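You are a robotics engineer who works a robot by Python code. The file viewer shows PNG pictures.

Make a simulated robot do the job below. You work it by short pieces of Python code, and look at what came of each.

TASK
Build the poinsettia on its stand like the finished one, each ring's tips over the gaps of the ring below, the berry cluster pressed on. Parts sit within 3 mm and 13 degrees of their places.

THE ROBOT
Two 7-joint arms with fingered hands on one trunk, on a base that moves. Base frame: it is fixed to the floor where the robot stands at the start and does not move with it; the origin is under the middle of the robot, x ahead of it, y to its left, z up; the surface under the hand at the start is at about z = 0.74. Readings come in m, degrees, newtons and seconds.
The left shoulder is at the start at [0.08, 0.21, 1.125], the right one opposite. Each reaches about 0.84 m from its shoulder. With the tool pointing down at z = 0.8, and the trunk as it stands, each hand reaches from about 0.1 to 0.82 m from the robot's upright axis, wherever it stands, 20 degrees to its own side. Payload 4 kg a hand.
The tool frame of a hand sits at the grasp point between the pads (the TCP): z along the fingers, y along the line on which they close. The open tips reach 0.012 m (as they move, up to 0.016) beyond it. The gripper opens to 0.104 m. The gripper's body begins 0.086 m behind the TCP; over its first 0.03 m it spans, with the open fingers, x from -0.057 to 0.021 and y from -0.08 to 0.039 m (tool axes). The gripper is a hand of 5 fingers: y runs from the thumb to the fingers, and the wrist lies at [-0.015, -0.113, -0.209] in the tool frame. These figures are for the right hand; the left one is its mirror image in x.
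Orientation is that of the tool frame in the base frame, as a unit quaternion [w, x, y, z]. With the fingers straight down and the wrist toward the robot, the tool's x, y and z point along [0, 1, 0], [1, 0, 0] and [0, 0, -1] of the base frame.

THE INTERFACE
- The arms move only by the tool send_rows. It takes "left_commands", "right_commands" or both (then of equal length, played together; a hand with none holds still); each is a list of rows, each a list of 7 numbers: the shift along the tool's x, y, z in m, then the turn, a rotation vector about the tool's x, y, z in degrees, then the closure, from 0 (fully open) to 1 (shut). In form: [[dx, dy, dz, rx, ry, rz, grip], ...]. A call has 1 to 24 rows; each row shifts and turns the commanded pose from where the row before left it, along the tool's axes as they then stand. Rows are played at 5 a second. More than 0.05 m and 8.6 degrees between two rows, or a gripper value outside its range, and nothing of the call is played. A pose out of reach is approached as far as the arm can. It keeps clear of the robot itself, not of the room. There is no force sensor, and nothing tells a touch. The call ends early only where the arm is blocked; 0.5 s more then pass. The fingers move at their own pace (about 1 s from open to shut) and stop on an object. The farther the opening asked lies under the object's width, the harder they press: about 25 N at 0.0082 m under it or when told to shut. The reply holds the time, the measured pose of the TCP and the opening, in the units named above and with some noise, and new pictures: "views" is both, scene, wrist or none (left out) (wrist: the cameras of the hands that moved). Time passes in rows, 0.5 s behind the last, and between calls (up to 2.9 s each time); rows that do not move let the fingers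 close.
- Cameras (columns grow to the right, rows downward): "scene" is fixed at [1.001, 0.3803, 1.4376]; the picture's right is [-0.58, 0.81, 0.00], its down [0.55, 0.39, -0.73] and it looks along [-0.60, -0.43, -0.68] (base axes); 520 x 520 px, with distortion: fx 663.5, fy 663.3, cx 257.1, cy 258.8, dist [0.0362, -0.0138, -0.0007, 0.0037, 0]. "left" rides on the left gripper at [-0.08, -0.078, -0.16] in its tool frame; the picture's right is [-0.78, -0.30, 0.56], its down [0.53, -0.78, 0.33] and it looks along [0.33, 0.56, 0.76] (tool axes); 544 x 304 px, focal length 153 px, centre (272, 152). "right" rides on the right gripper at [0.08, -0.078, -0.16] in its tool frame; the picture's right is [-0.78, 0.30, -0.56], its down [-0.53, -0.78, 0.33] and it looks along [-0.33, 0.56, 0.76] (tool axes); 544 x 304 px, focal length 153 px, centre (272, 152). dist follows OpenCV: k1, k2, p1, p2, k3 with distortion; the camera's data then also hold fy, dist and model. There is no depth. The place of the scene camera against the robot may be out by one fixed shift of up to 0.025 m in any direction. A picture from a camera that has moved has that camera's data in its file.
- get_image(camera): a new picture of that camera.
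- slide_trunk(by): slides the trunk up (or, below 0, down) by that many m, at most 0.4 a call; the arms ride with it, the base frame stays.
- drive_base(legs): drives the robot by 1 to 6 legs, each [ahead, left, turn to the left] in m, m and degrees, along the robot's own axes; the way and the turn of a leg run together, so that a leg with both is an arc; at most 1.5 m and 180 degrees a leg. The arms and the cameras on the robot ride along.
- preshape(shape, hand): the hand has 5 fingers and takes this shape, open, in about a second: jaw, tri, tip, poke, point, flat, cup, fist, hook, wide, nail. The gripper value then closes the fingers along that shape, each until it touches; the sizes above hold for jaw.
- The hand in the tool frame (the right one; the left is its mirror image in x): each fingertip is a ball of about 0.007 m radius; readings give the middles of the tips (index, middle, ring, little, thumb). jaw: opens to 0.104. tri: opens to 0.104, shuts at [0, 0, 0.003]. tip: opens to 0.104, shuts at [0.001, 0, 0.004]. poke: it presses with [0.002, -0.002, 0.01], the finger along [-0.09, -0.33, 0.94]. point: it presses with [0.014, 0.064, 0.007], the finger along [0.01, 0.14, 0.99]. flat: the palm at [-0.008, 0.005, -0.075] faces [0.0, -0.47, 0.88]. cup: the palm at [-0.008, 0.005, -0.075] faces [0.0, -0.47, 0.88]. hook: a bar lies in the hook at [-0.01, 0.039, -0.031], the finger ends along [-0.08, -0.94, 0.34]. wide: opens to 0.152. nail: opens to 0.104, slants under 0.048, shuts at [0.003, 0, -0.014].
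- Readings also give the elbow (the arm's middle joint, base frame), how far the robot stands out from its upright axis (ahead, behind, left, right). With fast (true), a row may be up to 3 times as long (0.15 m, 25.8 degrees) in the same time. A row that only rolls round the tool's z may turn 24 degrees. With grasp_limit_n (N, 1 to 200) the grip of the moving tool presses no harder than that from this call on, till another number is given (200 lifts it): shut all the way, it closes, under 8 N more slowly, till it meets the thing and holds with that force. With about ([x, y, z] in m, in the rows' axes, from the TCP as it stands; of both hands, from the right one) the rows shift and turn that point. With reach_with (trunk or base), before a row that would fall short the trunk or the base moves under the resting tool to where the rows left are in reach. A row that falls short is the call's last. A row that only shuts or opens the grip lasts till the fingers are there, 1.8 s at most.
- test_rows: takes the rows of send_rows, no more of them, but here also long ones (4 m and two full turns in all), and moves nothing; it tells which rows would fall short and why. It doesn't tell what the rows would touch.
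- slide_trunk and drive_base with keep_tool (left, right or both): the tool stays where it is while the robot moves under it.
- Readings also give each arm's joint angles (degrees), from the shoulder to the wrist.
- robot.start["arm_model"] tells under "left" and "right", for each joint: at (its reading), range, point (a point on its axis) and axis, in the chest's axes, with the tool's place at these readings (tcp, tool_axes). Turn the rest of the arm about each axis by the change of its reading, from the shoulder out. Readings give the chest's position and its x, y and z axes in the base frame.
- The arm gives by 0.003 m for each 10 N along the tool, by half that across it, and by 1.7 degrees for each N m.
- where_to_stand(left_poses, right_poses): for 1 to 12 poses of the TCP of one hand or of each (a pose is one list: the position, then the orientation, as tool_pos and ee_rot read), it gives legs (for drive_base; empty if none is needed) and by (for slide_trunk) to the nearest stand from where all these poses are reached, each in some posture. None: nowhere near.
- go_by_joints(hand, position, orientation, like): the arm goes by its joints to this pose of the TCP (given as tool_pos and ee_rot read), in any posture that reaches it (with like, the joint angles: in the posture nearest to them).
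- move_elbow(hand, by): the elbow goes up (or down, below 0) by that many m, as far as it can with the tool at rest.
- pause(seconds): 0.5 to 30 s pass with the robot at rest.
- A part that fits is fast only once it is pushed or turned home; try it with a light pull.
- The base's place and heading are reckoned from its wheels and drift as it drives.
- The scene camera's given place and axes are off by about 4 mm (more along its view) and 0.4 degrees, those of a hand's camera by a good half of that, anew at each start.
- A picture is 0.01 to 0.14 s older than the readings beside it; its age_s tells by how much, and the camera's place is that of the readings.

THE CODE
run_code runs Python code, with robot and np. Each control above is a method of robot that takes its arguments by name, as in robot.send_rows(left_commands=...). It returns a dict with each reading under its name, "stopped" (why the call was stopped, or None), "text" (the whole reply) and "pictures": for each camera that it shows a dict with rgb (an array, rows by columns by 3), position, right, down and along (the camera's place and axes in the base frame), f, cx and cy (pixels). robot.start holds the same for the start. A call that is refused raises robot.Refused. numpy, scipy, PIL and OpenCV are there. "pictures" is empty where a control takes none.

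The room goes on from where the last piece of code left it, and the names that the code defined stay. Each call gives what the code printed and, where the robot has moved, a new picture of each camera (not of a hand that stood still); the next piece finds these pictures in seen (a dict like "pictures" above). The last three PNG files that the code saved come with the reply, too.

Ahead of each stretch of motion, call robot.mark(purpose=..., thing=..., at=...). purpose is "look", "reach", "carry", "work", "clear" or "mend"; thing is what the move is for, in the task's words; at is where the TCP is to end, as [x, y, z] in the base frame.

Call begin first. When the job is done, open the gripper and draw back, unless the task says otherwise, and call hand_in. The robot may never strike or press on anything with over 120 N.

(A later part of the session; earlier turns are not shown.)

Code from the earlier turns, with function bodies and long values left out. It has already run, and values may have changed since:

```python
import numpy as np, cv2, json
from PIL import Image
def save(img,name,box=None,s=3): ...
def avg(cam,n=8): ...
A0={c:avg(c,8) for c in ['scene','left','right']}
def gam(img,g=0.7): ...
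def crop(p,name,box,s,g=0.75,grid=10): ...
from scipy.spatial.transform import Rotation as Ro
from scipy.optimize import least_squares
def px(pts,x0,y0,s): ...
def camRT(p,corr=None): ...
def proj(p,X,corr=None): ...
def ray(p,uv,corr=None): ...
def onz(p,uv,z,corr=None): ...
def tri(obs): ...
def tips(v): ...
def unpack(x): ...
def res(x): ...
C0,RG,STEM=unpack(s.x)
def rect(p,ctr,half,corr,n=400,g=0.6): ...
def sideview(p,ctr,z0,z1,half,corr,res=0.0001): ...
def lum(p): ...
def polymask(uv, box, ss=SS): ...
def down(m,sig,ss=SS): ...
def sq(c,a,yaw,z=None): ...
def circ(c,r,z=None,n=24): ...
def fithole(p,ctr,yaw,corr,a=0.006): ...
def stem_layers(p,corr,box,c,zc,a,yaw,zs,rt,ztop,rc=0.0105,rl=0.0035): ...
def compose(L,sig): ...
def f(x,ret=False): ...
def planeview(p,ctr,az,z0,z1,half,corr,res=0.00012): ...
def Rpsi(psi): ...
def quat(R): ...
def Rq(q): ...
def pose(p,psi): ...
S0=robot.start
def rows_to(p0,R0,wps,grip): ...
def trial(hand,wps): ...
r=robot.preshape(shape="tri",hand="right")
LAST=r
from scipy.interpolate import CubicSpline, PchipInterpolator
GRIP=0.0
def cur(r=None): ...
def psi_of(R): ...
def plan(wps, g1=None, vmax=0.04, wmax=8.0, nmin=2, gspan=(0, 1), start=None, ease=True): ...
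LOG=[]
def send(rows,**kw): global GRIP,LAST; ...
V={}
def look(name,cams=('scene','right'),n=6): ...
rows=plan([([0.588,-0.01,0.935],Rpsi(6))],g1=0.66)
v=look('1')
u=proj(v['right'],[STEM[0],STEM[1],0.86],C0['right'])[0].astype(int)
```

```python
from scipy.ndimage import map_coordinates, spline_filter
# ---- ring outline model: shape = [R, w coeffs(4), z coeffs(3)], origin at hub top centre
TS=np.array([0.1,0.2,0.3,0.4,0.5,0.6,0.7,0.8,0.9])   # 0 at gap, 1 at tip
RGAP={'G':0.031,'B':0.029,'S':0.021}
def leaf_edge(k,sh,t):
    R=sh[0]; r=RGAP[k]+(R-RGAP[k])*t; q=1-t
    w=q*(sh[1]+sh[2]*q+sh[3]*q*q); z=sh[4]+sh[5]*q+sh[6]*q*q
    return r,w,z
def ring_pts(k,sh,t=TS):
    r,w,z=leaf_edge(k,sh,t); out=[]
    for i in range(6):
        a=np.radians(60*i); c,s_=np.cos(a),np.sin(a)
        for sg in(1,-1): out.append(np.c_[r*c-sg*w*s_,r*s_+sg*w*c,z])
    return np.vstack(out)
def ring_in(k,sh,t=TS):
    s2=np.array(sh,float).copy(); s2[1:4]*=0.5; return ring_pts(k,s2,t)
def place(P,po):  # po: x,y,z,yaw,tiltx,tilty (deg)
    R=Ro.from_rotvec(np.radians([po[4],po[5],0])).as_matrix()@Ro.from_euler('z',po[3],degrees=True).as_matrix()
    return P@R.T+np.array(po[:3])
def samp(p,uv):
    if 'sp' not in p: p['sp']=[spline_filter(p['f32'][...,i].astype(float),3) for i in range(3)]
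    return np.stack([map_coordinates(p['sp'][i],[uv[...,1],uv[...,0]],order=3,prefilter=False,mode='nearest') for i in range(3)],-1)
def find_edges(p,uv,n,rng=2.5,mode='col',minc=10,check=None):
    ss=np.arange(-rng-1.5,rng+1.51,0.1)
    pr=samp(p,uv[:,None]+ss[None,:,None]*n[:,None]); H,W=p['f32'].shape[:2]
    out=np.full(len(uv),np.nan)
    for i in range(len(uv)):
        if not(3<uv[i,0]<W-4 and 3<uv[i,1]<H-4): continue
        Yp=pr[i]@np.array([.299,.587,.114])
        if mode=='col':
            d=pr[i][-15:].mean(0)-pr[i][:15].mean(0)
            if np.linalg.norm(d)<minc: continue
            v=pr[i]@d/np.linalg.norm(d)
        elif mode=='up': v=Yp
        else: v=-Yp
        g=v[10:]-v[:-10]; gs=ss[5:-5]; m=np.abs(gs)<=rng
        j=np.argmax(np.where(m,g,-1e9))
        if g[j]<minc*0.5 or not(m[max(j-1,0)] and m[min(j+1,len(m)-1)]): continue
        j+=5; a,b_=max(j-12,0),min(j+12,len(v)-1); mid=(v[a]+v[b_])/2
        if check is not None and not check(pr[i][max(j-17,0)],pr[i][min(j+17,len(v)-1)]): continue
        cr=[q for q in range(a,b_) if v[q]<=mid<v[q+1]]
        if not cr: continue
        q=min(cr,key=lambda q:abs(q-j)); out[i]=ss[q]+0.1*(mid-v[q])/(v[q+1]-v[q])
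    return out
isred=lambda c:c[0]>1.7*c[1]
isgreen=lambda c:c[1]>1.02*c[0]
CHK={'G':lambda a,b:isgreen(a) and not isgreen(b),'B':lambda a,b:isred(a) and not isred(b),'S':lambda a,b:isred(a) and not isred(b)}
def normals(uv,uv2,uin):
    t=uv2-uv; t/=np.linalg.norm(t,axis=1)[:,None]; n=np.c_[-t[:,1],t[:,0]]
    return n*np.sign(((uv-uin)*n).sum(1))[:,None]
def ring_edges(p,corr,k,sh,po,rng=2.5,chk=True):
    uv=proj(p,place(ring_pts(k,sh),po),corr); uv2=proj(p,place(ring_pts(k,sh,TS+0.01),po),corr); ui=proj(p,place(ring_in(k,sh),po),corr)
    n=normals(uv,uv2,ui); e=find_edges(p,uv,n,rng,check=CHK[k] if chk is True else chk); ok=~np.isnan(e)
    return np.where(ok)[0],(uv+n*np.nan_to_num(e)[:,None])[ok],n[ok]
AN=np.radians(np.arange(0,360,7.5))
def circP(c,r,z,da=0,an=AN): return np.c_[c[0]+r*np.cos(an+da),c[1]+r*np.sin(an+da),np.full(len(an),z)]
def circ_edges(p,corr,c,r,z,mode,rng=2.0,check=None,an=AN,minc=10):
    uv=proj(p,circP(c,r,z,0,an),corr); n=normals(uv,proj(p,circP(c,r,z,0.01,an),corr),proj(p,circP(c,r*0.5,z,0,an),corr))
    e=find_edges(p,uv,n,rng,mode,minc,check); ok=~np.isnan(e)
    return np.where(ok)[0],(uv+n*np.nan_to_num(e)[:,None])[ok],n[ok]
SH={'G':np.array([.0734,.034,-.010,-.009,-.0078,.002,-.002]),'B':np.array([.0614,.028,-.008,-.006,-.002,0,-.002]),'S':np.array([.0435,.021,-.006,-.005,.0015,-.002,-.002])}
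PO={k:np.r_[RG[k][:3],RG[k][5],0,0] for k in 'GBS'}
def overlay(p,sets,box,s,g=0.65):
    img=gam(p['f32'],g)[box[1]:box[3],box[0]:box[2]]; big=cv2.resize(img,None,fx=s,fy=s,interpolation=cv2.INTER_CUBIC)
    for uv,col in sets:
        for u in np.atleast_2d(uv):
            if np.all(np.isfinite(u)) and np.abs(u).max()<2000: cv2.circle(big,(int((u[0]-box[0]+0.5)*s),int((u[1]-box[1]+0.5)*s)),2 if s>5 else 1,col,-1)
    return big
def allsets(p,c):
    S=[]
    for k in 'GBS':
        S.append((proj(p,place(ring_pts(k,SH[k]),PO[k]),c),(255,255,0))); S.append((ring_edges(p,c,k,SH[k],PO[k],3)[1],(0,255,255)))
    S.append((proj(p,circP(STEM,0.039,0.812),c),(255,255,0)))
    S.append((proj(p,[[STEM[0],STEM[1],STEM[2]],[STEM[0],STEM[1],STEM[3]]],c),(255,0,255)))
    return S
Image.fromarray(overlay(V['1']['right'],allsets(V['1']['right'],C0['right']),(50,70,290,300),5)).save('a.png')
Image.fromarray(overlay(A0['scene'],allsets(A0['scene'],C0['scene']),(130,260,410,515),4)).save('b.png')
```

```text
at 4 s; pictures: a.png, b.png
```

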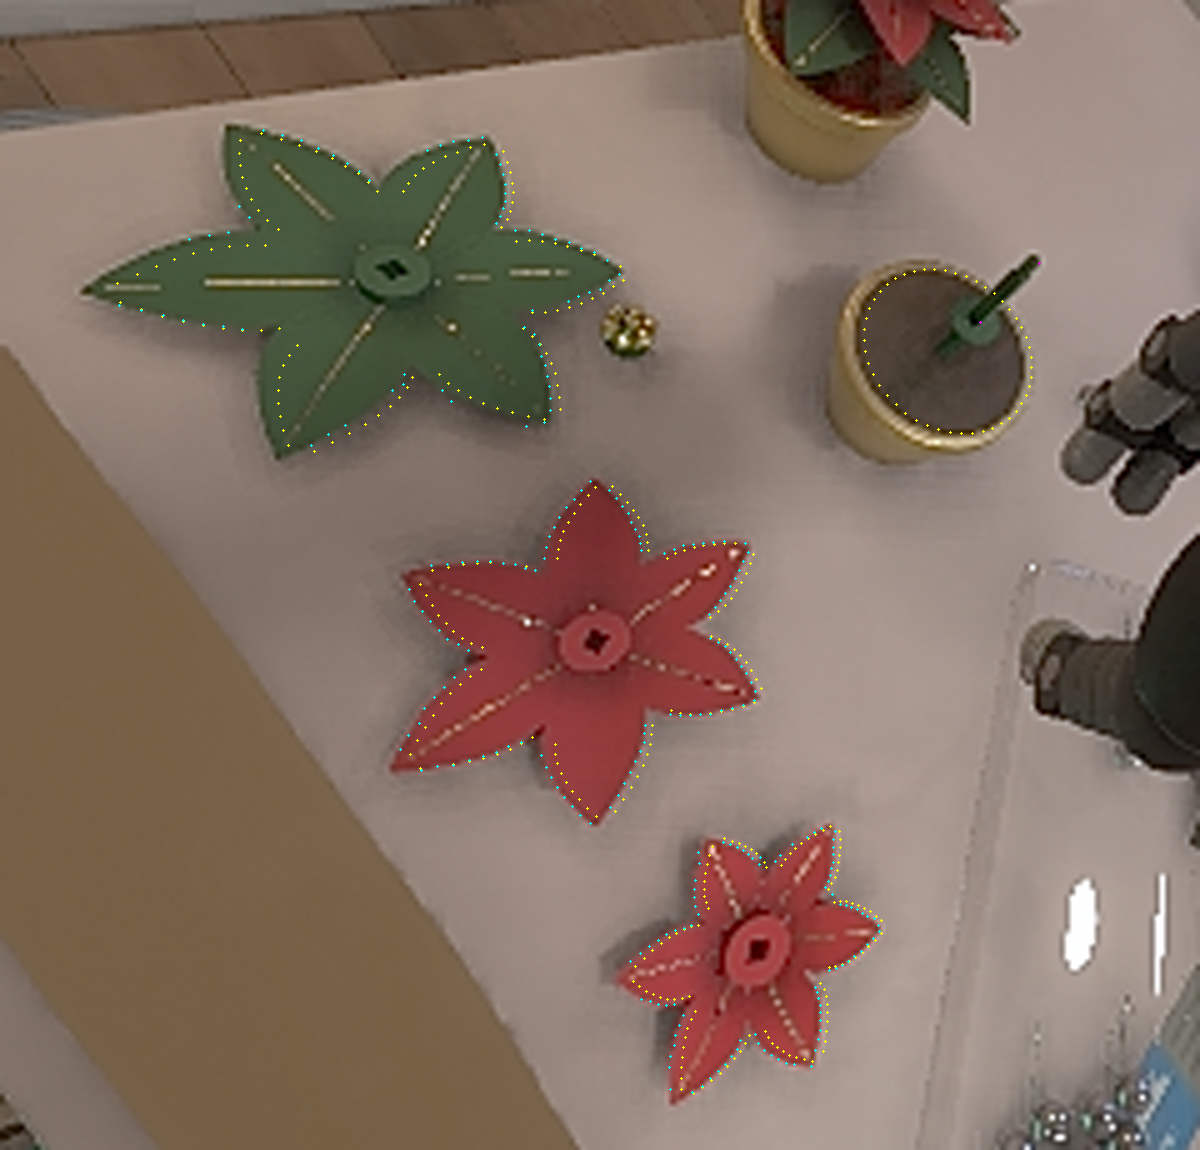

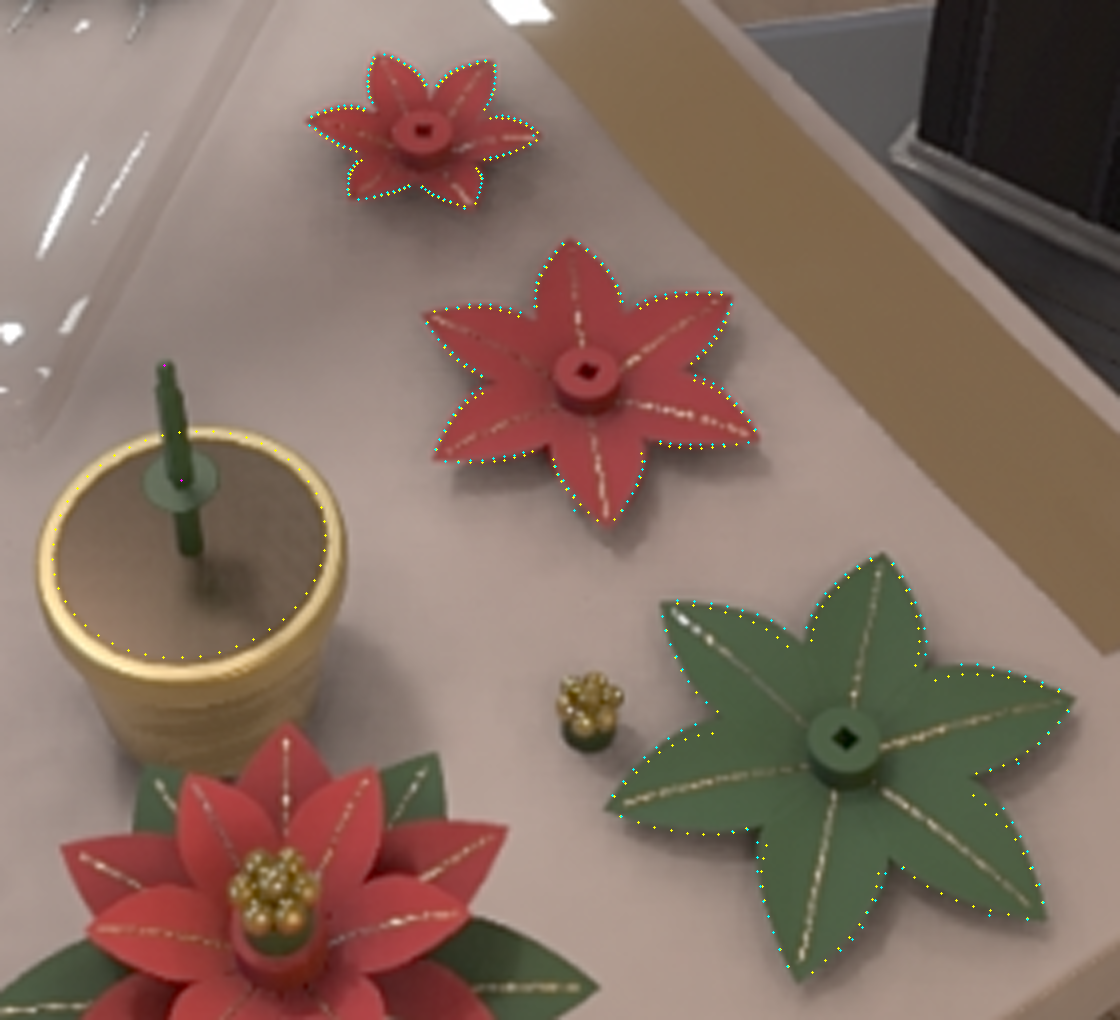

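```python
def holefit(p,corr,po,rng=1.0):
    ctr=np.array(po[:3]); u=proj(p,ctr,corr)[0]; H,W=p['f32'].shape[:2]
    if not(14<u[0]<W-15 and 14<u[1]<H-15): return None
    box=(int(u[0])-12,int(u[1])-12,int(u[0])+13,int(u[1])+13); I=lum(p)[box[1]:box[3],box[0]:box[2]]
    base=proj(p,place(sq([0,0,0],0.0061,po[3]*0+HY[po[6]] if len(po)>6 else 0),po),corr); cir=proj(p,place(circ([0,0,0],0.0078),po),corr)
    off=np.zeros(2)
    for it in range(2):
        w=down(polymask(cir+off,box,4),0.01,4)>0.5
        def f(x):
            m=down(polymask((base-u)*x[2]+u+x[:2],box,4),0.35,4); A=np.c_[np.ones(w.sum()),m[w]]; k=np.linalg.lstsq(A,I[w],rcond=None)[0]; f.k=k
            return A@k-I[w]
        s=least_squares(f,[off[0]+1e-2,off[1]+1e-2,1.0],bounds=([-4,-4,.8],[4,4,1.25]),max_nfev=15); off=s.x[:2]; f(s.x)
    if f.k[1]>-0.4*f.k[0]: return None
    return u+off
HY={0:0.,1:0.,2:0.}
# yaw of each ring is from now on the yaw of a hole face that lies along a leaf
PO['G'][3]=80.14; PO['B'][3]=99.86; PO['S'][3]=120.13
def stem_geo(p,corr,st,zs):
    R,t=camRT(p,corr); v=t[:2]-st[:2]; az=np.arctan2(v[1],v[0]); rt=np.array([-np.sin(az),np.cos(az),0])
    d=az-np.radians(st[5]); hw=st[4]/2*(abs(np.cos(d))+abs(np.sin(d)))
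    C=np.c_[np.full(len(zs),st[0]),np.full(len(zs),st[1]),st[2]+zs]
    return C,rt,hw
ZS=np.arange(0.010,0.0361,0.002); TA=np.radians(np.arange(-100,101,20))
def stem_pts(p,corr,st,da=0,sc=1):
    # st: x,y,zcollar,tip centre above collar,a,yaw,rtip,rcollar,rrim,zrim rel.
    C,rt,hw=stem_geo(p,corr,st,ZS+da*0.01); R,t=camRT(p,corr)
    c=np.array([st[0],st[1],st[2]+st[3]]); d=(c-t)/np.linalg.norm(c-t); up=np.cross(rt,d); up*=np.sign(up[2])
    T=c+st[6]*sc*(np.outer(np.cos(TA+da),up)+np.outer(np.sin(TA+da),rt))
    return np.vstack([C+hw*sc*rt,C-hw*sc*rt,T,circP(st,st[7]*sc,st[2],da,AN[::2]),circP(st,st[8]*sc,st[2]+st[9],da)])
NS=2*len(ZS);NT=len(TA);NC=len(AN[::2]);NR=len(AN)
KIND=np.r_[np.zeros(NS),np.ones(NT),np.full(NC,2),np.full(NR,3)].astype(int)
isgold=lambda c:c[0]>1.5*c[2] and c[1]>1.25*c[2]
def stem_edges(p,corr,st,rng=2,kinds=(0,1,2,3)):
    uv=proj(p,stem_pts(p,corr,st),corr); n=normals(uv,proj(p,stem_pts(p,corr,st,0.01),corr),proj(p,stem_pts(p,corr,st,0,0.5),corr))
    e=np.full(len(uv),np.nan)
    tab=lambda c:(c[0]>1.05*c[1] and c[0]<1.45*c[1] and c[0]<1.55*c[2] and c[0]>60)
    m=KIND<=1; e[m]=find_edges(p,uv[m],n[m],min(rng,1.5),'up',20,lambda a,b:tab(b))
    m=KIND==2; e[m]=find_edges(p,uv[m],n[m],min(rng,1.5),'col',8,lambda a,b:isgreen(a) and b[0]>1.1*b[1] and not isgold(b))
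    m=KIND==3; e[m]=find_edges(p,uv[m],n[m],rng,'up',20,lambda a,b:(not isgreen(a)) and (not isred(a)) and not isred(b) and b[0]>1.2*b[2])
    ok=~np.isnan(e)&np.isin(KIND,kinds)
    return np.where(ok)[0],(uv+n*np.nan_to_num(e)[:,None])[ok],n[ok]
X={'c_scene':C0['scene'].copy(),'c_right':C0['right'].copy(),'c_left':C0['left'].copy(),'b_scene':np.zeros(1),'b_right':np.zeros(1),'b_left':np.zeros(1),
   'st':np.array([STEM[0],STEM[1],0.840,0.049,0.0056,66,0.0025,0.0102,0.039,-0.030])}
for k in 'GBS': X['sh'+k]=SH[k].copy(); X['po'+k]=PO[k][:4].copy()
SCALE={'c':np.r_[[1e-3]*3,[2e-3]*3],'b':np.array([0.1]),'st':np.r_[[1e-3]*5,3,[1e-3]*4],'sh':np.full(7,1e-3),'po':np.r_[[1e-3]*3,1],'v':np.r_[[1e-3]*3,[2e-3]*3],'hg':np.r_[[1e-3]*3,1,1,1]}
def scale_of(k): return SCALE[k.split('_')[0] if '_' in k else k[:2]]
OBS=[]  # dict(view,cam,rings={k:posefn key},stem=kinds)
def addview(name,cam,rings,stem=(0,1,2,3)):
    OBS.append(dict(view=name,cam=cam,rings=rings,stem=stem,p=V[name][cam]))
    if cam!='scene' and 'v_'+name+cam not in X: X['v_'+name+cam]=np.zeros(6)
def corr_of(o,X): return X['c_'+o['cam']]+(X['v_'+o['view']+o['cam']] if o['cam']!='scene' else 0)
def pose_of(o,k,X): return np.r_[X[o['rings'][k]],0,0]
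def measure(o,rng=2.5):
    c=corr_of(o,X); o['E']={}; o['H']={}
    for k in o['rings']:
        po=pose_of(o,k,X); o['E'][k]=ring_edges(o['p'],c,k,X['sh'+k],po,rng)
        if rng<2.2: o['H'][k]=holefit(o['p'],c,po)
    if o['stem']: o['S']=stem_edges(o['p'],c,X['st'],rng,o['stem'])
def resid(o,X):
    c=corr_of(o,X); r=[]; b=X['b_'+o['cam']][0]; sg={'scene':0.25,'right':0.35,'left':0.35}[o['cam']]
    for k in o['rings']:
        po=pose_of(o,k,X); i,uv,n=o['E'][k]
        if len(i): r.append((((uv-proj(o['p'],place(ring_pts(k,X['sh'+k])[i],po),c))*n).sum(1)-b)/sg)
        if o['H'].get(k) is not None: r.append((o['H'][k]-proj(o['p'],po[:3],c)[0])/(sg*0.5))
    if o['stem']:
        i,uv,n=o['S']
        if len(i): r.append((((uv-proj(o['p'],stem_pts(o['p'],c,X['st'])[i],c))*n).sum(1)-b*(KIND[i]<=1))/sg/np.where(KIND[i]==3,1.5,1))
    return np.concatenate(r) if r else np.zeros(0)
def priors(X):
    r=[X['c_scene'][:3]/0.012,X['c_scene'][3:]/np.radians(0.4)]
    for c in['left','right']: r+=[X['c_'+c][:3]/0.002,X['c_'+c][3:]/np.radians(0.3)]
    for k in X:
        if k[:2]=='v_': r+=[X[k][:3]/0.00025,X[k][3:]/np.radians(0.06)]
        if k[:2]=='b_': r.append(X[k]/0.2)
    r.append(np.array([(X['poG'][2]-X['poB'][2])/0.0001,(X['poS'][2]-X['poB'][2])/0.0001,(X['st'][5]-66)/10]))
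    return np.concatenate(r)
def BA(keys=None,obs=None):
    global COV
    keys=keys or list(X); obs=obs or OBS
    x0=np.concatenate([X[k] for k in keys]); sc=np.concatenate([scale_of(k) for k in keys]); ix=np.cumsum([0]+[len(X[k]) for k in keys])
    def mk(z):
        Y=dict(X); x=x0+z*sc
        for i,k in enumerate(keys): Y[k]=x[ix[i]:ix[i+1]]
        return Y
    def f(z):
        Y=mk(z); r=np.concatenate([resid(o,Y) for o in obs]); r=np.sign(r)*np.sqrt(4*np.log1p(r*r/4)); return np.r_[r,priors(Y)]
    z=np.zeros(len(x0))
    for it in range(5):
        r=f(z); J=np.stack([(f(z+1e-3*e)-r)/1e-3 for e in np.eye(len(z))],1); Hs=J.T@J+1e-4*np.eye(len(z)); dz=-np.linalg.solve(Hs,J.T@r); z+=dz
        if np.abs(dz).max()<0.02: break
    X.update(mk(z)); sd=np.sqrt(np.diag(np.linalg.inv(Hs)))*sc; COV={k:sd[ix[i]:ix[i+1]] for i,k in enumerate(keys)}
    return np.sqrt(np.mean(f(z)**2))
def report(keys=None):
    for k in keys or X:
        v=X[k].copy(); s=COV.get(k,v*0).copy()
        if k[0] in 'cv': v=np.r_[v[:3]*1e3,np.degrees(v[3:])]; s=np.r_[s[:3]*1e3,np.degrees(s[3:])]
        print(k,v,'+-',s)
T3={'G':'poG','B':'poB','S':'poS'}
for nm,c in [('0','scene'),('0','left'),('0','right'),('1','right')]: addview(nm,c,T3)
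import time; t0=time.time()
for rng in (3.5,2.5,2,1.5):
    for o in OBS: measure(o,rng)
    print(rng,BA(),time.time()-t0)
report()
for o in OBS: print(o['view'],o['cam'],len(resid(o,X)),np.median(abs(resid(o,X))))
def show(o,box,s):
    c=corr_of(o,X);S=[]
    for k in o['rings']:
        po=pose_of(o,k,X); S+=[(proj(o['p'],place(ring_pts(k,X['sh'+k]),po),c),(255,255,0)),(o['E'][k][1],(0,255,255)),(proj(o['p'],po[:3],c),(255,255,0))]
        if o['H'].get(k) is not None: S.append((o['H'][k],(0,255,255)))
    S.append((proj(o['p'],stem_pts(o['p'],c,X['st']),c),(255,255,0)))
    if o['stem']: S.append((o['S'][1],(0,255,255)))
    return overlay(o['p'],S,box,s)
Image.fromarray(show(OBS[3],(50,70,290,300),5)).save('a.png')
Image.fromarray(show(OBS[0],(130,340,230,440),10)).save('b.png')
```

```text
3.5 0.6057791211016984 6.778399229049683
2.5 0.6071320091511813 13.791956663131714
2 0.610870910743753 22.24312734603882
1.5 0.5422225529790237 33.24309420585632
c_scene [ -0.1151  -3.8807 -11.2556  -0.2136  -0.0097   0.0658] +- [2.383  1.7876 2.3099 0.0578 0.1141 0.1016]
c_right [ 1.4518 -0.7758  0.6285  0.2322 -0.4071 -0.0296] +- [1.5728 1.5013 1.5077 0.1113 0.0917 0.1165]
c_left [ 1.0605  2.5091 -0.4857 -0.2864 -0.0179  0.0258] +- [1.4571 1.6101 1.4632 0.1626 0.1207 0.1458]
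b_scene [-0.003] +- [0.0587]
b_right [-0.0116] +- [0.0499]
b_left [-0.0942] +- [0.0431]
st [ 0.689   0.0426  0.8387  0.0483  0.0055 69.6088  0.0026  0.0112  0.0398 -0.0328] +- [0.0018 0.0017 0.0019 0.0009 0.0002 2.627  0.0001 0.0004 0.0001 0.0008]
shG [ 0.0748  0.036  -0.0119 -0.0059 -0.0083  0.0117 -0.0076] +- [0.0003 0.0013 0.0035 0.0024 0.0003 0.0011 0.0011]
poG [ 0.6013  0.2154  0.752  80.156 ] +- [0.0017 0.0016 0.0018 0.1467]
shB [ 0.0626  0.0271 -0.0063 -0.0057 -0.0023  0.0059 -0.006 ] +- [0.0003 0.0014 0.0038 0.0026 0.0003 0.0013 0.0012]
poB [  0.5313   0.0758   0.752  100.1519] +- [0.0016 0.0015 0.0017 0.1476]
shS [ 0.0443  0.0216 -0.0071 -0.0035  0.0011  0.0037 -0.0075] +- [0.0003 0.0015 0.0041 0.0028 0.0003 0.0013 0.0012]
poS [  0.4735  -0.036    0.752  120.2298] +- [0.0016 0.0015 0.0017 0.1549]
v_0left [ 0.0166  0.0392 -0.0076 -0.0115 -0.0007  0.001 ] +- [0.2491 0.2493 0.2491 0.0591 0.059  0.0591]
v_0right [-0.0655 -0.0907 -0.2902  0.0167 -0.0832  0.0171] +- [0.2474 0.2398 0.2352 0.049  0.0496 0.0454]
v_1right [ 0.0882  0.0786  0.3001 -0.0074  0.0669 -0.0183] +- [0.2459 0.2384 0.235  0.0486 0.0507 0.0459]
0 scene 382 0.30770504338322857
0 left 368 0.33753251043058385
0 right 370 0.31812940570506576
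1 right 390 0.24977176972974224
at 4 s; pictures: a.png, b.png
```

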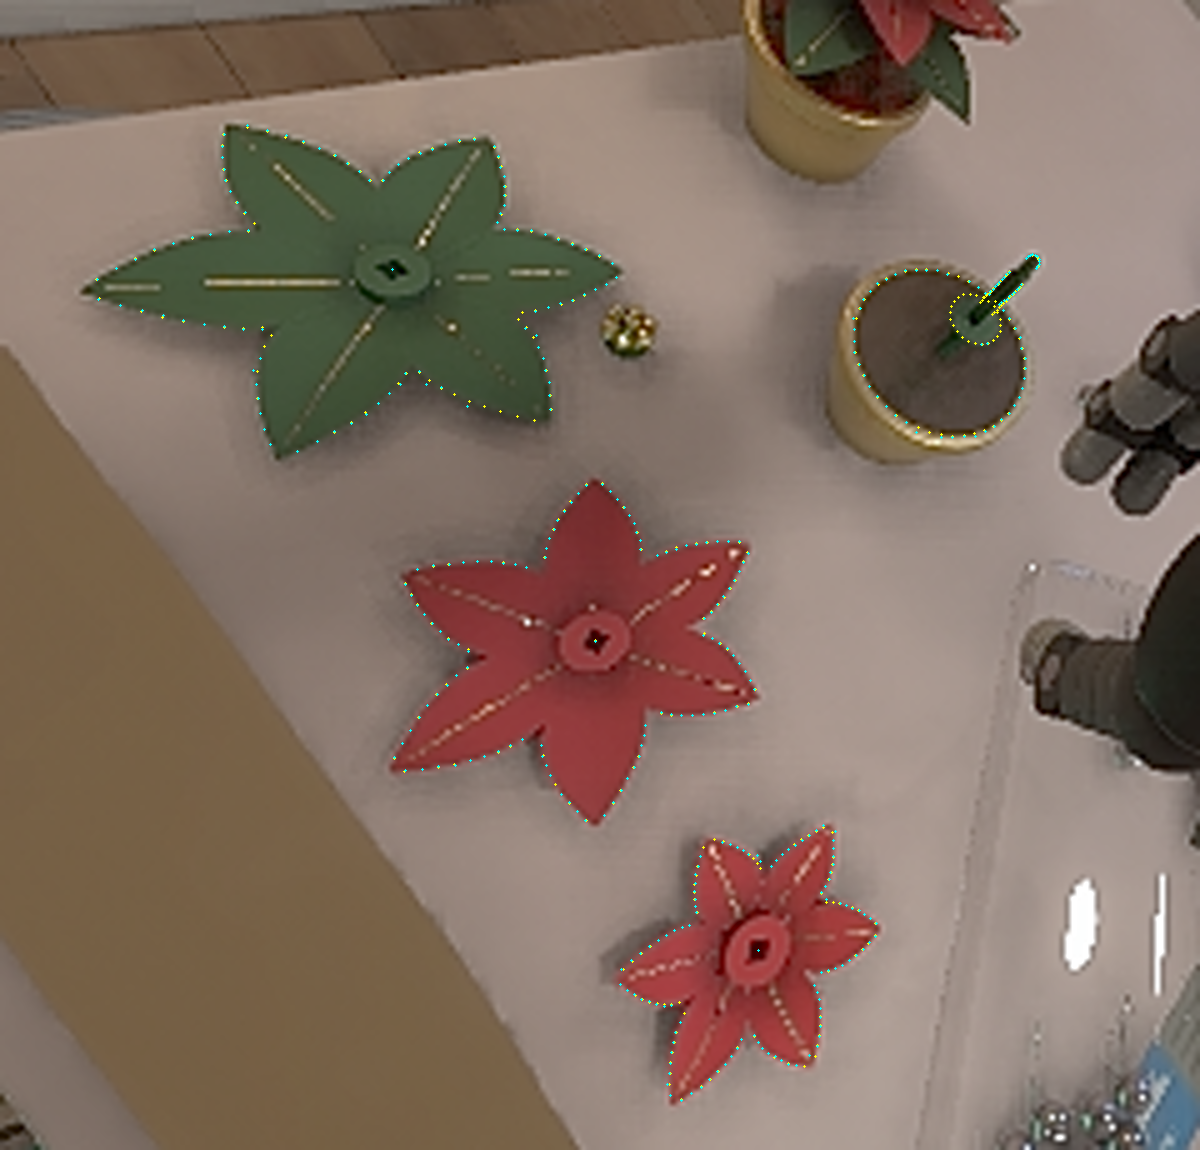

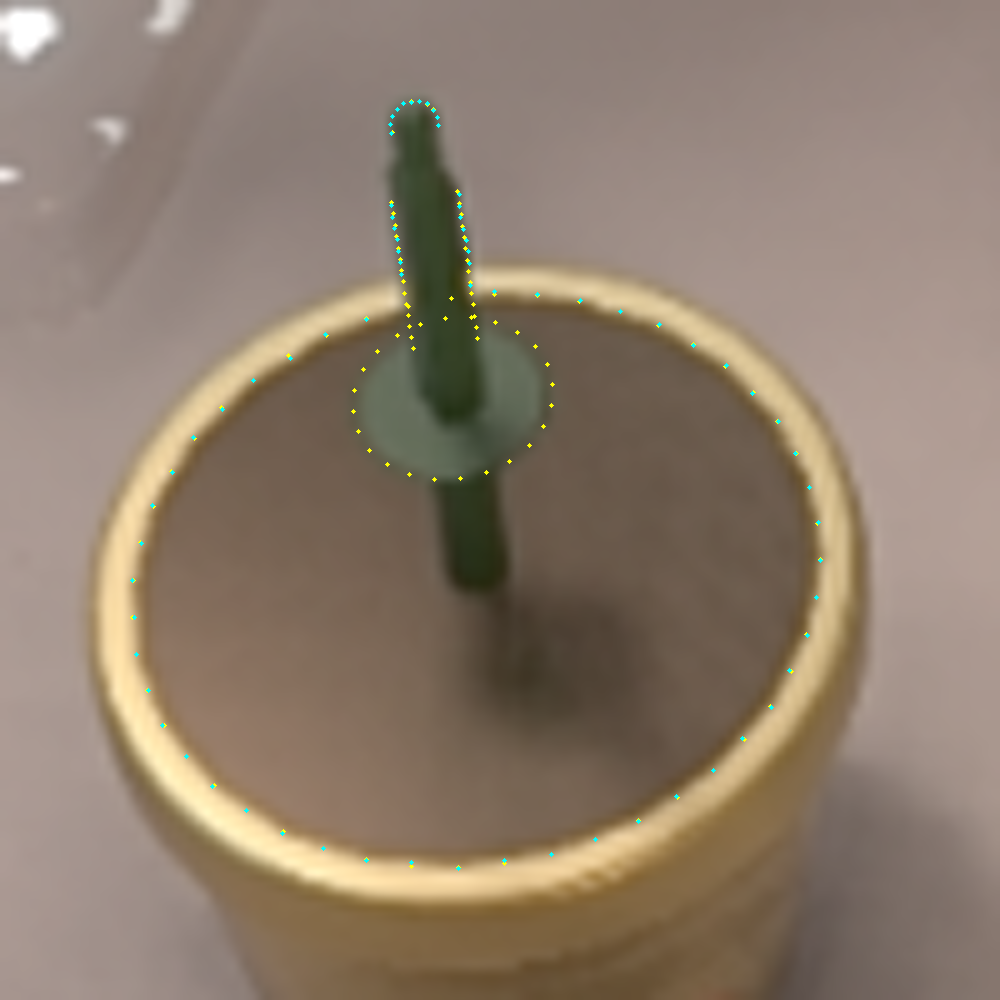

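```python
robot.mark(purpose="reach",thing="green leaf ring",at=[0.6013,0.2154,0.755])
g=X['poG']
rows=plan([([0.597,0.17,0.835],Rpsi(11)),([g[0],g[1],0.782],Rpsi(12))],g1=0.69)
send(rows)
v=look('2')
def ballpts(p,corr,r,rad=0.007,idx=(0,1,4)):
    P_,R_=cur(r); out=[]; Rc,t=camRT(p,corr)
    for i in idx:
        c=P_+R_@np.array(r['right_fingertips'][i]); d=(c-t)/np.linalg.norm(c-t); a=np.cross(d,[0,0,1.]);a/=np.linalg.norm(a);b_=np.cross(d,a)
        an=np.radians(np.arange(0,360,15)); out.append(proj(p,c+rad*(np.outer(np.cos(an),a)+np.outer(np.sin(an),b_)),corr))
    return np.vstack(out)
def handpics(name,extra=None,half=(55,50)):
    v=V[name]; P_,R_=cur(v['r'])
    for cam,fn in [('right','a.png'),('scene','b.png')]:
        p=v[cam]; c=X['c_'+cam]; u=proj(p,P_+R_@np.array([0,0,0.008]),c)[0].astype(int)
        S=[(ballpts(p,c,v['r']),(255,0,255))]
        if extra is not None: S.append((proj(p,extra,c),(255,255,0)))
        Image.fromarray(overlay(p,S,(max(u[0]-half[0],0),max(u[1]-half[1],0),u[0]+half[0],u[1]+half[1]),9,0.55)).save(fn)
handpics('2',np.vstack([place(ring_pts('G',X['shG']),np.r_[g,0,0]),circP(g,0.0105,g[2],0,AN[::2])]))
```

```text
n 8 t 5.6 stopped None pos [0.6011 0.2145 0.7846] psi 11.93 tilt [-0.07 -0.09] open 0.0326 
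 tips [[0.009, 0.0233, 0.0042], [-0.0098, 0.0242, 0.0037], [-0.0254, -0.0073, -0.0546], [-0.0366, -0.0081, -0.0616], [-0.0007, -0.0241, 0.0029]] 
 q [-32.6, 68.8, -52.7, 26.0, 20.4, -58.8, 49.9] chest [0.0043, 0.0018, 1.1258] base [-0.0005, 0.0006, 0.0]
at 6 s; pictures: scene, right, a.png, b.png
```

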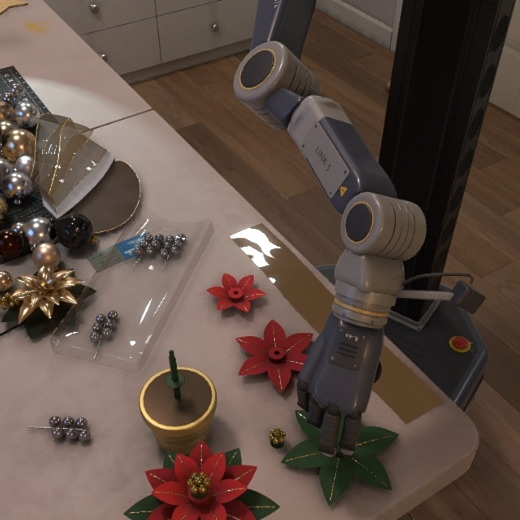

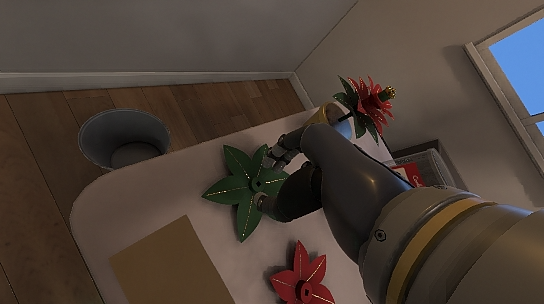

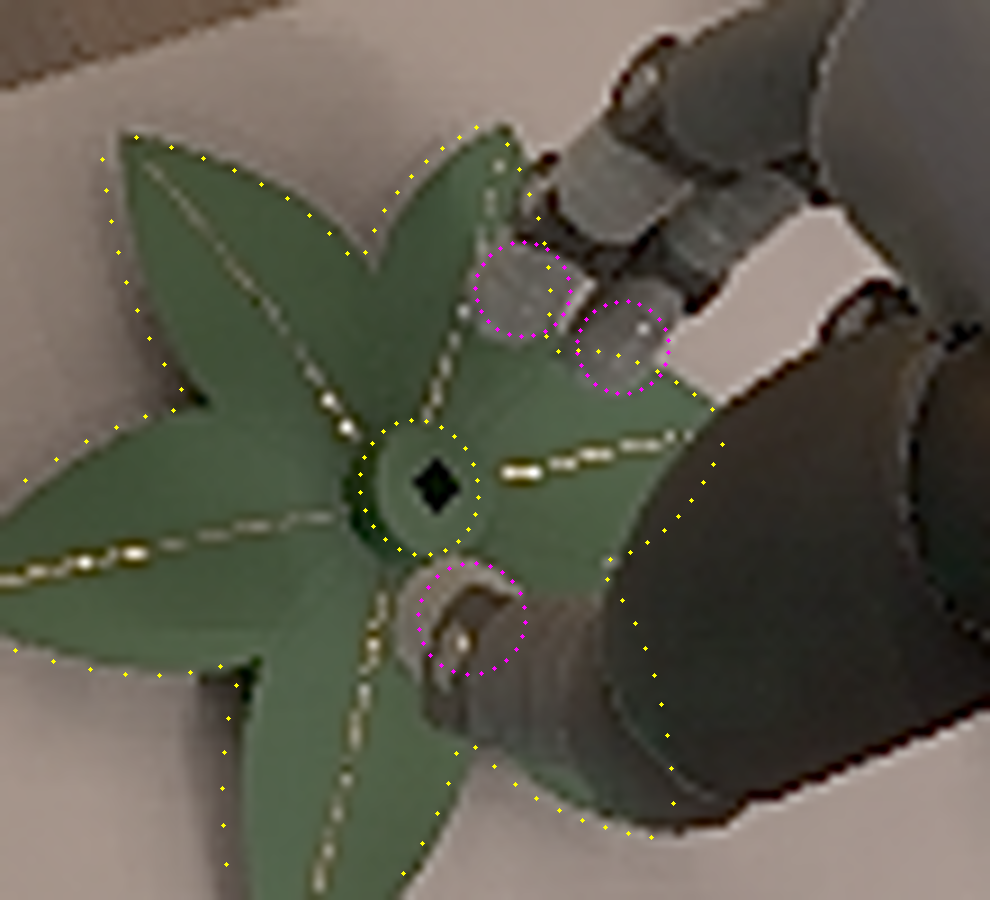

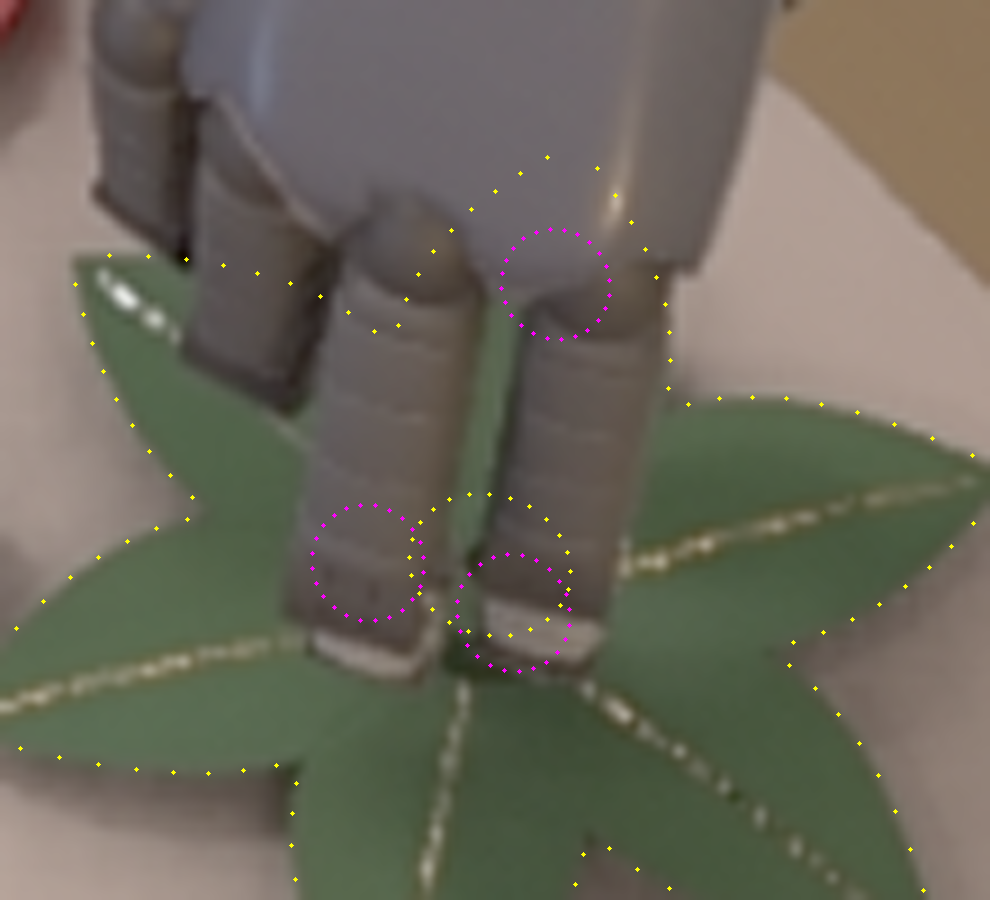

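```python
r=robot.get_image(camera='right'); print(r.keys()); print(r['text'])
print(V['2']['right']['position'],V['2']['right']['age_s'],r['pictures']['right']['position'],r['pictures']['right']['along'],V['2']['right']['along'])
print(seen['right']['position'])
n2=avg('right',6)
for p in (V['2']['right'],n2): 
    print(holefit(p,X['c_right'],np.r_[X['poG'],0,0]),proj(p,X['poG'][:3],X['c_right']))
P_,R_=cur(); print(R_.T@(V['2']['right']['position']-P_), R_.T@(n2['position']-P_))
```

```text
dict_keys(['stopped', 'text', 'taken', 'pictures'])
taken
[0.5058 0.2762 0.9437] 0.025 [0.5058 0.2762 0.9437] [ 0.6143 -0.2113 -0.7603] [ 0.6143 -0.2113 -0.7603]
[0.5058 0.2762 0.9437]
[258.0669 183.4048] [[256.2639 183.5687]]
[258.0562 183.3991] [[256.2639 183.5687]]
[ 0.0798 -0.0803 -0.1593] [ 0.0798 -0.0803 -0.1593]
at 6 s; pictures: none, as the robot has not moved
```

```python
for nm in ['0','1','2']:
    p=V[nm]['right']; P_,R_=cur(V[nm]['r']); Rc,t=camRT(p)
    print(nm,R_.T@(t-P_),np.degrees(Ro.from_matrix(R_.T@Rc).as_rotvec()))
p=V['0']['left']; P_=np.array(S0['left_tool_pos']);R_=Rq(S0['left_ee_rot']); Rc,t=camRT(p); print('left',R_.T@(t-P_),np.degrees(Ro.from_matrix(R_.T@Rc).as_rotvec()))
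r=robot.test_rows(right_commands=[[0,0,0,0,0,0,GRIP]]); print(r)
P_,R_=cur(); print(P_+np.array(LAST['right_fingertips'])@R_.T)
addview('2','right',{'G':'poG','B':'poB'},stem=())
for rng in (3.0,2,1.5):
    measure(OBS[-1],rng); print(BA())
report()
for o in OBS: print(o['view'],o['cam'],len(resid(o,X)),np.median(abs(resid(o,X))))
```

```text
0 [ 0.0798 -0.0784 -0.1582] [-38.5401  38.6166 143.5484]
1 [ 0.0817 -0.0802 -0.1598] [-38.5853  38.5816 143.516 ]
2 [ 0.0798 -0.0803 -0.1593] [-38.509   38.5051 143.512 ]
left [-0.0815 -0.0779 -0.1618] [ -38.6842  -38.5823 -143.6881]
{'stopped': None, 'text': 'every row is in reach\nright fingertips at the last pose, as now bent (base frame): [[0.623, 0.228, 0.779], [0.628, 0.21, 0.779], [0.601, 0.188, 0.838], [0.602, 0.176, 0.845], [0.579, 0.209, 0.78]]', 'every row is in reach': '', 'right fingertips at the last pose, as now bent (base frame)': [[0.623, 0.228, 0.779], [0.628, 0.21, 0.779], [0.601, 0.188, 0.838], [0.602, 0.176, 0.845], [0.579, 0.209, 0.78]], 'pictures': {}}
[[0.622  0.2281 0.7804]
 [0.6268 0.2099 0.7809]
 [0.5991 0.1882 0.8392]
 [0.6006 0.1771 0.8462]
 [0.5777 0.2088 0.7817]]
0.5670982326615425
0.5567620275660159
0.5514756213307229
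c_scene [-2.4592 -4.4501 -8.397  -0.1985  0.1281  0.2141] +- [2.1311 1.719  1.9292 0.0562 0.0833 0.0712]
c_right [ 0.9485 -1.1192 -0.2327  0.1239 -0.2299  0.0788] +- [1.5437 1.4788 1.4748 0.0957 0.0651 0.0766]
c_left [ 0.9529  1.6233  0.5388 -0.1254  0.0875  0.1384] +- [1.4188 1.5824 1.4273 0.1496 0.1163 0.1273]
b_scene [-0.0201] +- [0.0549]
b_right [-0.0156] +- [0.048]
b_left [-0.0985] +- [0.041]
st [ 0.6886  0.0418  0.8402  0.0482  0.0056 69.1326  0.0026  0.0112  0.0396 -0.0325] +- [0.0017 0.0016 0.0017 0.0009 0.0002 2.6238 0.0001 0.0004 0.0001 0.0008]
shG [ 0.0744  0.0357 -0.0118 -0.0057 -0.0083  0.0117 -0.0076] +- [0.0003 0.0012 0.0032 0.0022 0.0003 0.001  0.001 ]
poG [ 0.6018  0.214   0.7538 79.9669] +- [0.0016 0.0016 0.0015 0.1015]
shB [ 0.0624  0.027  -0.0063 -0.0056 -0.0024  0.0061 -0.0062] +- [0.0003 0.0013 0.0035 0.0024 0.0003 0.0011 0.0011]
poB [ 0.5316  0.0753  0.7537 99.9367] +- [0.0016 0.0015 0.0015 0.1022]
shS [ 0.0442  0.0215 -0.0071 -0.0034  0.001   0.0036 -0.0074] +- [0.0003 0.0015 0.0041 0.0028 0.0003 0.0013 0.0012]
poS [  0.4737  -0.036    0.7537 120.0104] +- [0.0016 0.0015 0.0015 0.1134]
v_0left [ 0.0149  0.0254  0.0084 -0.005   0.0035  0.0055] +- [0.249  0.2493 0.249  0.0591 0.059  0.059 ]
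v_0right [-0.1801 -0.1041 -0.309   0.008  -0.113   0.0314] +- [0.2364 0.2376 0.2329 0.0468 0.0469 0.0414]
v_1right [ 0.3521  0.1572  0.5123  0.0081  0.1387 -0.008 ] +- [0.2031 0.2157 0.2034 0.0429 0.0441 0.0403]
v_2right [-0.1572 -0.0706 -0.207  -0.0111 -0.0349 -0.0203] +- [0.2394 0.2335 0.2299 0.0531 0.0543 0.045 ]
0 scene 382 0.29601605164555256
0 left 368 0.31375154682420947
0 right 370 0.3127644952722398
1 right 390 0.27795256251639194
2 right 130 0.300904427088172
at 6 s; pictures: scene
```

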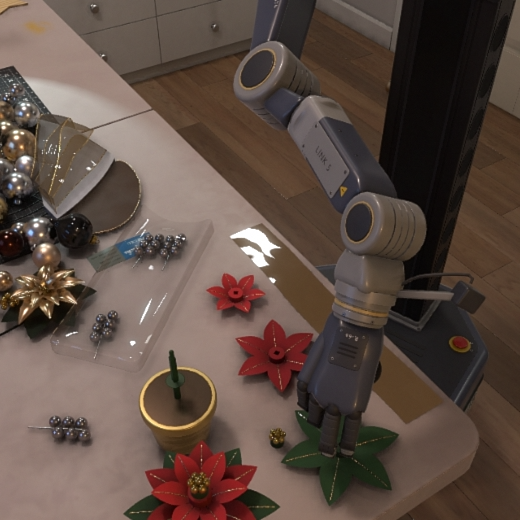

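```python
for r in [S0]+LOG: print(r['t'],r['left_tool_pos'],r['left_ee_rot'],r['left_joint angles'],r['left_elbow'],r['chest position'],r['chest axes'])
l2=avg('left',6); print(l2['position'],l2['along'],l2['right'],A0['left']['position'],A0['left']['along'],A0['left']['right'])
for k in 'GBS':
    print(holefit(l2,X['c_left'],np.r_[X['po'+k],0,0]),holefit(A0['left'],X['c_left'],np.r_[X['po'+k],0,0]))
sh=cv2.phaseCorrelate(lum(A0['left'])[20:110,290:420].astype(np.float64),lum(l2)[20:110,290:420].astype(np.float64)); print(sh)
print(LOG[-1]['text'])
Image.fromarray(l2['rgb']).resize((1088,608)).save('a.png')
```

```text
0.0 [0.4634, 0.3337, 1.0758] [-0.001, 0.707, 0.707, -0.001] [55.5, 74.4, -31.9, 103.4, 59.6, -115.4, 18.9] [0.2339, 0.4498, 1.0291] [0.0035, 0.0004, 1.1259] [[1.0, 0.0, -0.0028], [0.0, 1.0, -0.0005], [0.0028, 0.0005, 1.0]]
3.5 [0.4638, 0.3341, 1.0759] [0.0, 0.707, 0.707, -0.001] [55.4, 74.4, -32.0, 103.3, 59.6, -115.3, 18.9] [0.2326, 0.4501, 1.0273] [0.0026, 0.0012, 1.1256] [[1.0, 0.0, -0.0029], [0.0, 1.0, -0.001], [0.0029, 0.001, 1.0]]
5.6 [0.4634, 0.334, 1.0758] [0.0, 0.707, 0.707, -0.001] [55.3, 74.5, -32.0, 103.4, 59.6, -115.5, 19.1] [0.2326, 0.4501, 1.0273] [0.0043, 0.0018, 1.1258] [[1.0, 0.0, -0.0028], [0.0, 1.0, -0.0018], [0.0028, 0.0018, 1.0]]
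[0.3857 0.254  1.237 ] [ 0.5541  0.3341 -0.7624] [-0.2976 -0.7758 -0.5564] [0.386  0.2522 1.2378] [ 0.5542  0.335  -0.762 ] [-0.2955 -0.7766 -0.5564]
None [346.5884 140.942 ]
[415.052  130.6498] [413.748  131.4909]
None [493.8838 120.2107]
((0.47423919800914405, -0.11879798123010232), 0.7870408084611689)
t: 5.6
left_tool_pos: [0.4634, 0.334, 1.0758]
left_ee_rot: [0.0, 0.707, 0.707, -0.001]
left_opening: 0.1036
left_shape: jaw
left_fingertips: [[-0.0057, 0.0578, 0.0031], [0.0113, 0.0591, 0.0036], [0.0278, 0.0604, 0.0004], [0.0437, 0.0572, -0.0196], [-0.0002, -0.0592, 0.0024]]
left_joint angles: [55.3, 74.5, -32.0, 103.4, 59.6, -115.5, 19.1]
left_elbow: [0.2326, 0.4501, 1.0273]
right_tool_pos: [0.6011, 0.2145, 0.7846]
right_ee_rot: [0.001, 0.63, 0.777, 0.0]
right_opening: 0.0326
right_shape: tri
right_fingertips: [[0.009, 0.0233, 0.0042], [-0.0098, 0.0242, 0.0037], [-0.0254, -0.0073, -0.0546], [-0.0366, -0.0081, -0.0616], [-0.0007, -0.0241, 0.0029]]
right_joint angles: [-32.6, 68.8, -52.7, 26.0, 20.4, -58.8, 49.9]
right_elbow: [0.3191, -0.0748, 1.0043]
right joints allow a turn about the tool's z of: [20.0, -60.0]
trunk travel left (down, up): [-0.5, 0.34]
robot x, y, heading: [-0.0005, 0.0006, 0.0]
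stands out: [0.663, 0.27, 0.525, 0.297]
chest position: [0.0043, 0.0018, 1.1258]
chest axes: [[1.0, 0.0, -0.0028], [0.0, 1.0, -0.0018], [0.0028, 0.0018, 1.0]]
at 6 s; pictures: a.png
```

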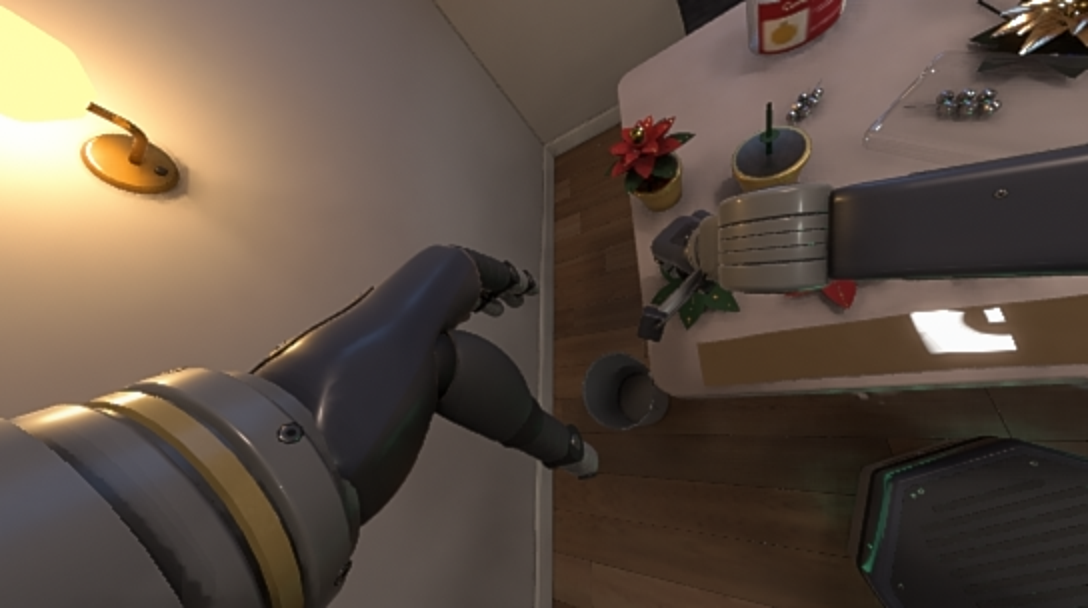

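```python
def priors(X):
    r=[X['c_scene'][:3]/0.012,X['c_scene'][3:]/np.radians(0.4)]
    for c in['left','right']: r+=[X['c_'+c][:3]/0.0016,X['c_'+c][3:]/np.radians(0.25)]
    for k in X:
        if k[:2]=='v_': r+=[X[k][:3]/0.0007,X[k][3:]/np.radians(0.08)]
        if k[:2]=='b_': r.append(X[k]/0.2)
    r.append(np.array([(X['poG'][2]-X['poB'][2])/0.0001,(X['poS'][2]-X['poB'][2])/0.0001,(X['st'][5]-66)/10]))
    return np.concatenate(r)
_fe=find_edges
def stem_edges(p,corr,st,rng=2,kinds=(0,1,2,3)):
    uv=proj(p,stem_pts(p,corr,st),corr); n=normals(uv,proj(p,stem_pts(p,corr,st,0.01),corr),proj(p,stem_pts(p,corr,st,0,0.5),corr))
    e=np.full(len(uv),np.nan)
    tab=lambda c:(c[0]>1.05*c[1] and c[0]<1.45*c[1] and c[0]<1.55*c[2] and c[0]>50)
    m=KIND<=1; e[m]=find_edges(p,uv[m],n[m],min(rng,1.5),'up',20,lambda a,b:tab(b))
    if 'gp' not in p:
        gr=np.clip(60+4*(p['f32'][...,0]-p['f32'][...,1]),0,255); p['gp']={'f32':np.stack([gr]*3,-1)}
    m=KIND==2; e[m]=find_edges(p['gp'],uv[m],n[m],min(rng,1.5),'up',20,lambda a,b:a[0]<50 and 75<b[0]<150)
    m=KIND==3; e[m]=find_edges(p,uv[m],n[m],rng,'up',20,lambda a,b:(not isgreen(a)) and (not isred(a)) and not isred(b) and b[0]>1.2*b[2])
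    ok=~np.isnan(e)&np.isin(KIND,kinds)
    return np.where(ok)[0],(uv+n*np.nan_to_num(e)[:,None])[ok],n[ok]
for rng in (2,1.5):
    for o in OBS:
        if o['stem']: o['S']=stem_edges(o['p'],corr_of(o,X),X['st'],rng,o['stem'])
    print(BA())
report()
CAMT=np.array([0.08,-0.078,-0.16])
Rs=[cur(V[n]['r'])[1].T@camRT(V[n]['right'])[0] for n in '012']; RCT=Ro.from_matrix(Rs).mean().as_matrix()
def tool_from_view(name):
    Rc,t=camRT(V[name]['right'],X['v_'+name+'right']); Rt=Rc@RCT.T
    return t-Rt@CAMT,Rt
for n in '012':
    P_,R_=tool_from_view(n); print(n,P_,cur(V[n]['r'])[0],psi_of(R_))
P_,R_=tool_from_view('2'); print('hub in tool',R_.T@(X['poG'][:3]-P_)); P2,R2=cur(); print(R2.T@(X['poG'][:3]-P2))
# fingertip balls drawn with the tool pose of the fit
outs=[]
for n in '012':
    P_,R_=tool_from_view(n); r=dict(V[n]['r']); r['right_tool_pos']=P_; r['right_ee_rot']=quat(R_)
    outs.append(overlay(V[n]['right'],[(ballpts(V[n]['right'],X['c_right']+X['v_'+n+'right'],r),(255,0,255))],(225,125,295,245),6,0.55))
    if n=='1': 
        p=V[n]['scene']; Image.fromarray(overlay(p,[(ballpts(p,X['c_scene'],r),(255,0,255))],(150,205,230,285),12,0.55)).save('b.png')
Image.fromarray(np.hstack(outs)).save('a.png')
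```

```text
0.5533405618785633
0.5440209450519532
c_scene [-2.2372 -4.8436 -8.0474 -0.2121  0.1385  0.2227] +- [2.017  1.5517 2.0262 0.0553 0.0995 0.0889]
c_right [ 0.7613 -1.0555 -0.3611  0.0673 -0.2599  0.0579] +- [1.3051 1.2575 1.2538 0.1034 0.0841 0.1025]
c_left [ 0.8755  1.1522  0.5768 -0.1731  0.1108  0.1785] +- [1.2282 1.3328 1.2296 0.1456 0.1192 0.1359]
b_scene [-0.0241] +- [0.0549]
b_right [-0.0216] +- [0.0477]
b_left [-0.1111] +- [0.0406]
st [ 0.6881  0.0418  0.8397  0.0486  0.0056 69.3165  0.0026  0.0109  0.0396 -0.0321] +- [0.0015 0.0014 0.0014 0.0003 0.0002 2.5901 0.0001 0.0001 0.0001 0.0002]
shG [ 0.0745  0.0357 -0.0119 -0.0057 -0.0083  0.0117 -0.0076] +- [0.0003 0.0012 0.0032 0.0022 0.0003 0.001  0.001 ]
poG [ 0.6013  0.214   0.7536 79.9504] +- [0.0014 0.0014 0.0015 0.1266]
shB [ 0.0624  0.027  -0.0063 -0.0056 -0.0023  0.0061 -0.0061] +- [0.0003 0.0013 0.0035 0.0024 0.0003 0.0011 0.0011]
poB [ 0.5311  0.0754  0.7536 99.9275] +- [0.0014 0.0013 0.0015 0.1275]
shS [ 0.0442  0.0215 -0.007  -0.0035  0.001   0.0037 -0.0074] +- [0.0003 0.0015 0.0041 0.0028 0.0003 0.0013 0.0012]
poS [  0.4731  -0.0358   0.7536 120.0085] +- [0.0014 0.0014 0.0015 0.1362]
v_0left [ 0.1676  0.2205  0.1104 -0.0177  0.0113  0.0183] +- [0.6719 0.6792 0.672  0.0772 0.0768 0.0771]
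v_0right [-0.2952 -0.3451 -0.7517  0.0134 -0.0528  0.0136] +- [0.6217 0.5792 0.5439 0.0616 0.0625 0.0539]
v_1right [ 0.7292  0.1676  0.9833 -0.0009  0.0529  0.014 ] +- [0.4598 0.4813 0.4546 0.061  0.0634 0.0525]
v_2right [-0.2882 -0.0244 -0.3007 -0.0056 -0.0267 -0.0216] +- [0.627  0.5525 0.5412 0.0693 0.0718 0.0564]
0 [ 0.5485 -0.1971  1.0617] [ 0.5491 -0.1977  1.0631] -0.08589346730245861
1 [ 0.5831 -0.0084  0.9359] [ 0.5846 -0.0088  0.9364] 5.802541243467631
2 [0.5984 0.2142 0.7839] [0.6011 0.2145 0.7846] 11.977626514177638
hub in tool [-0.0007  0.0028  0.0303]
[-0.0004  0.0001  0.031 ]
at 6 s; pictures: b.png, a.png
```

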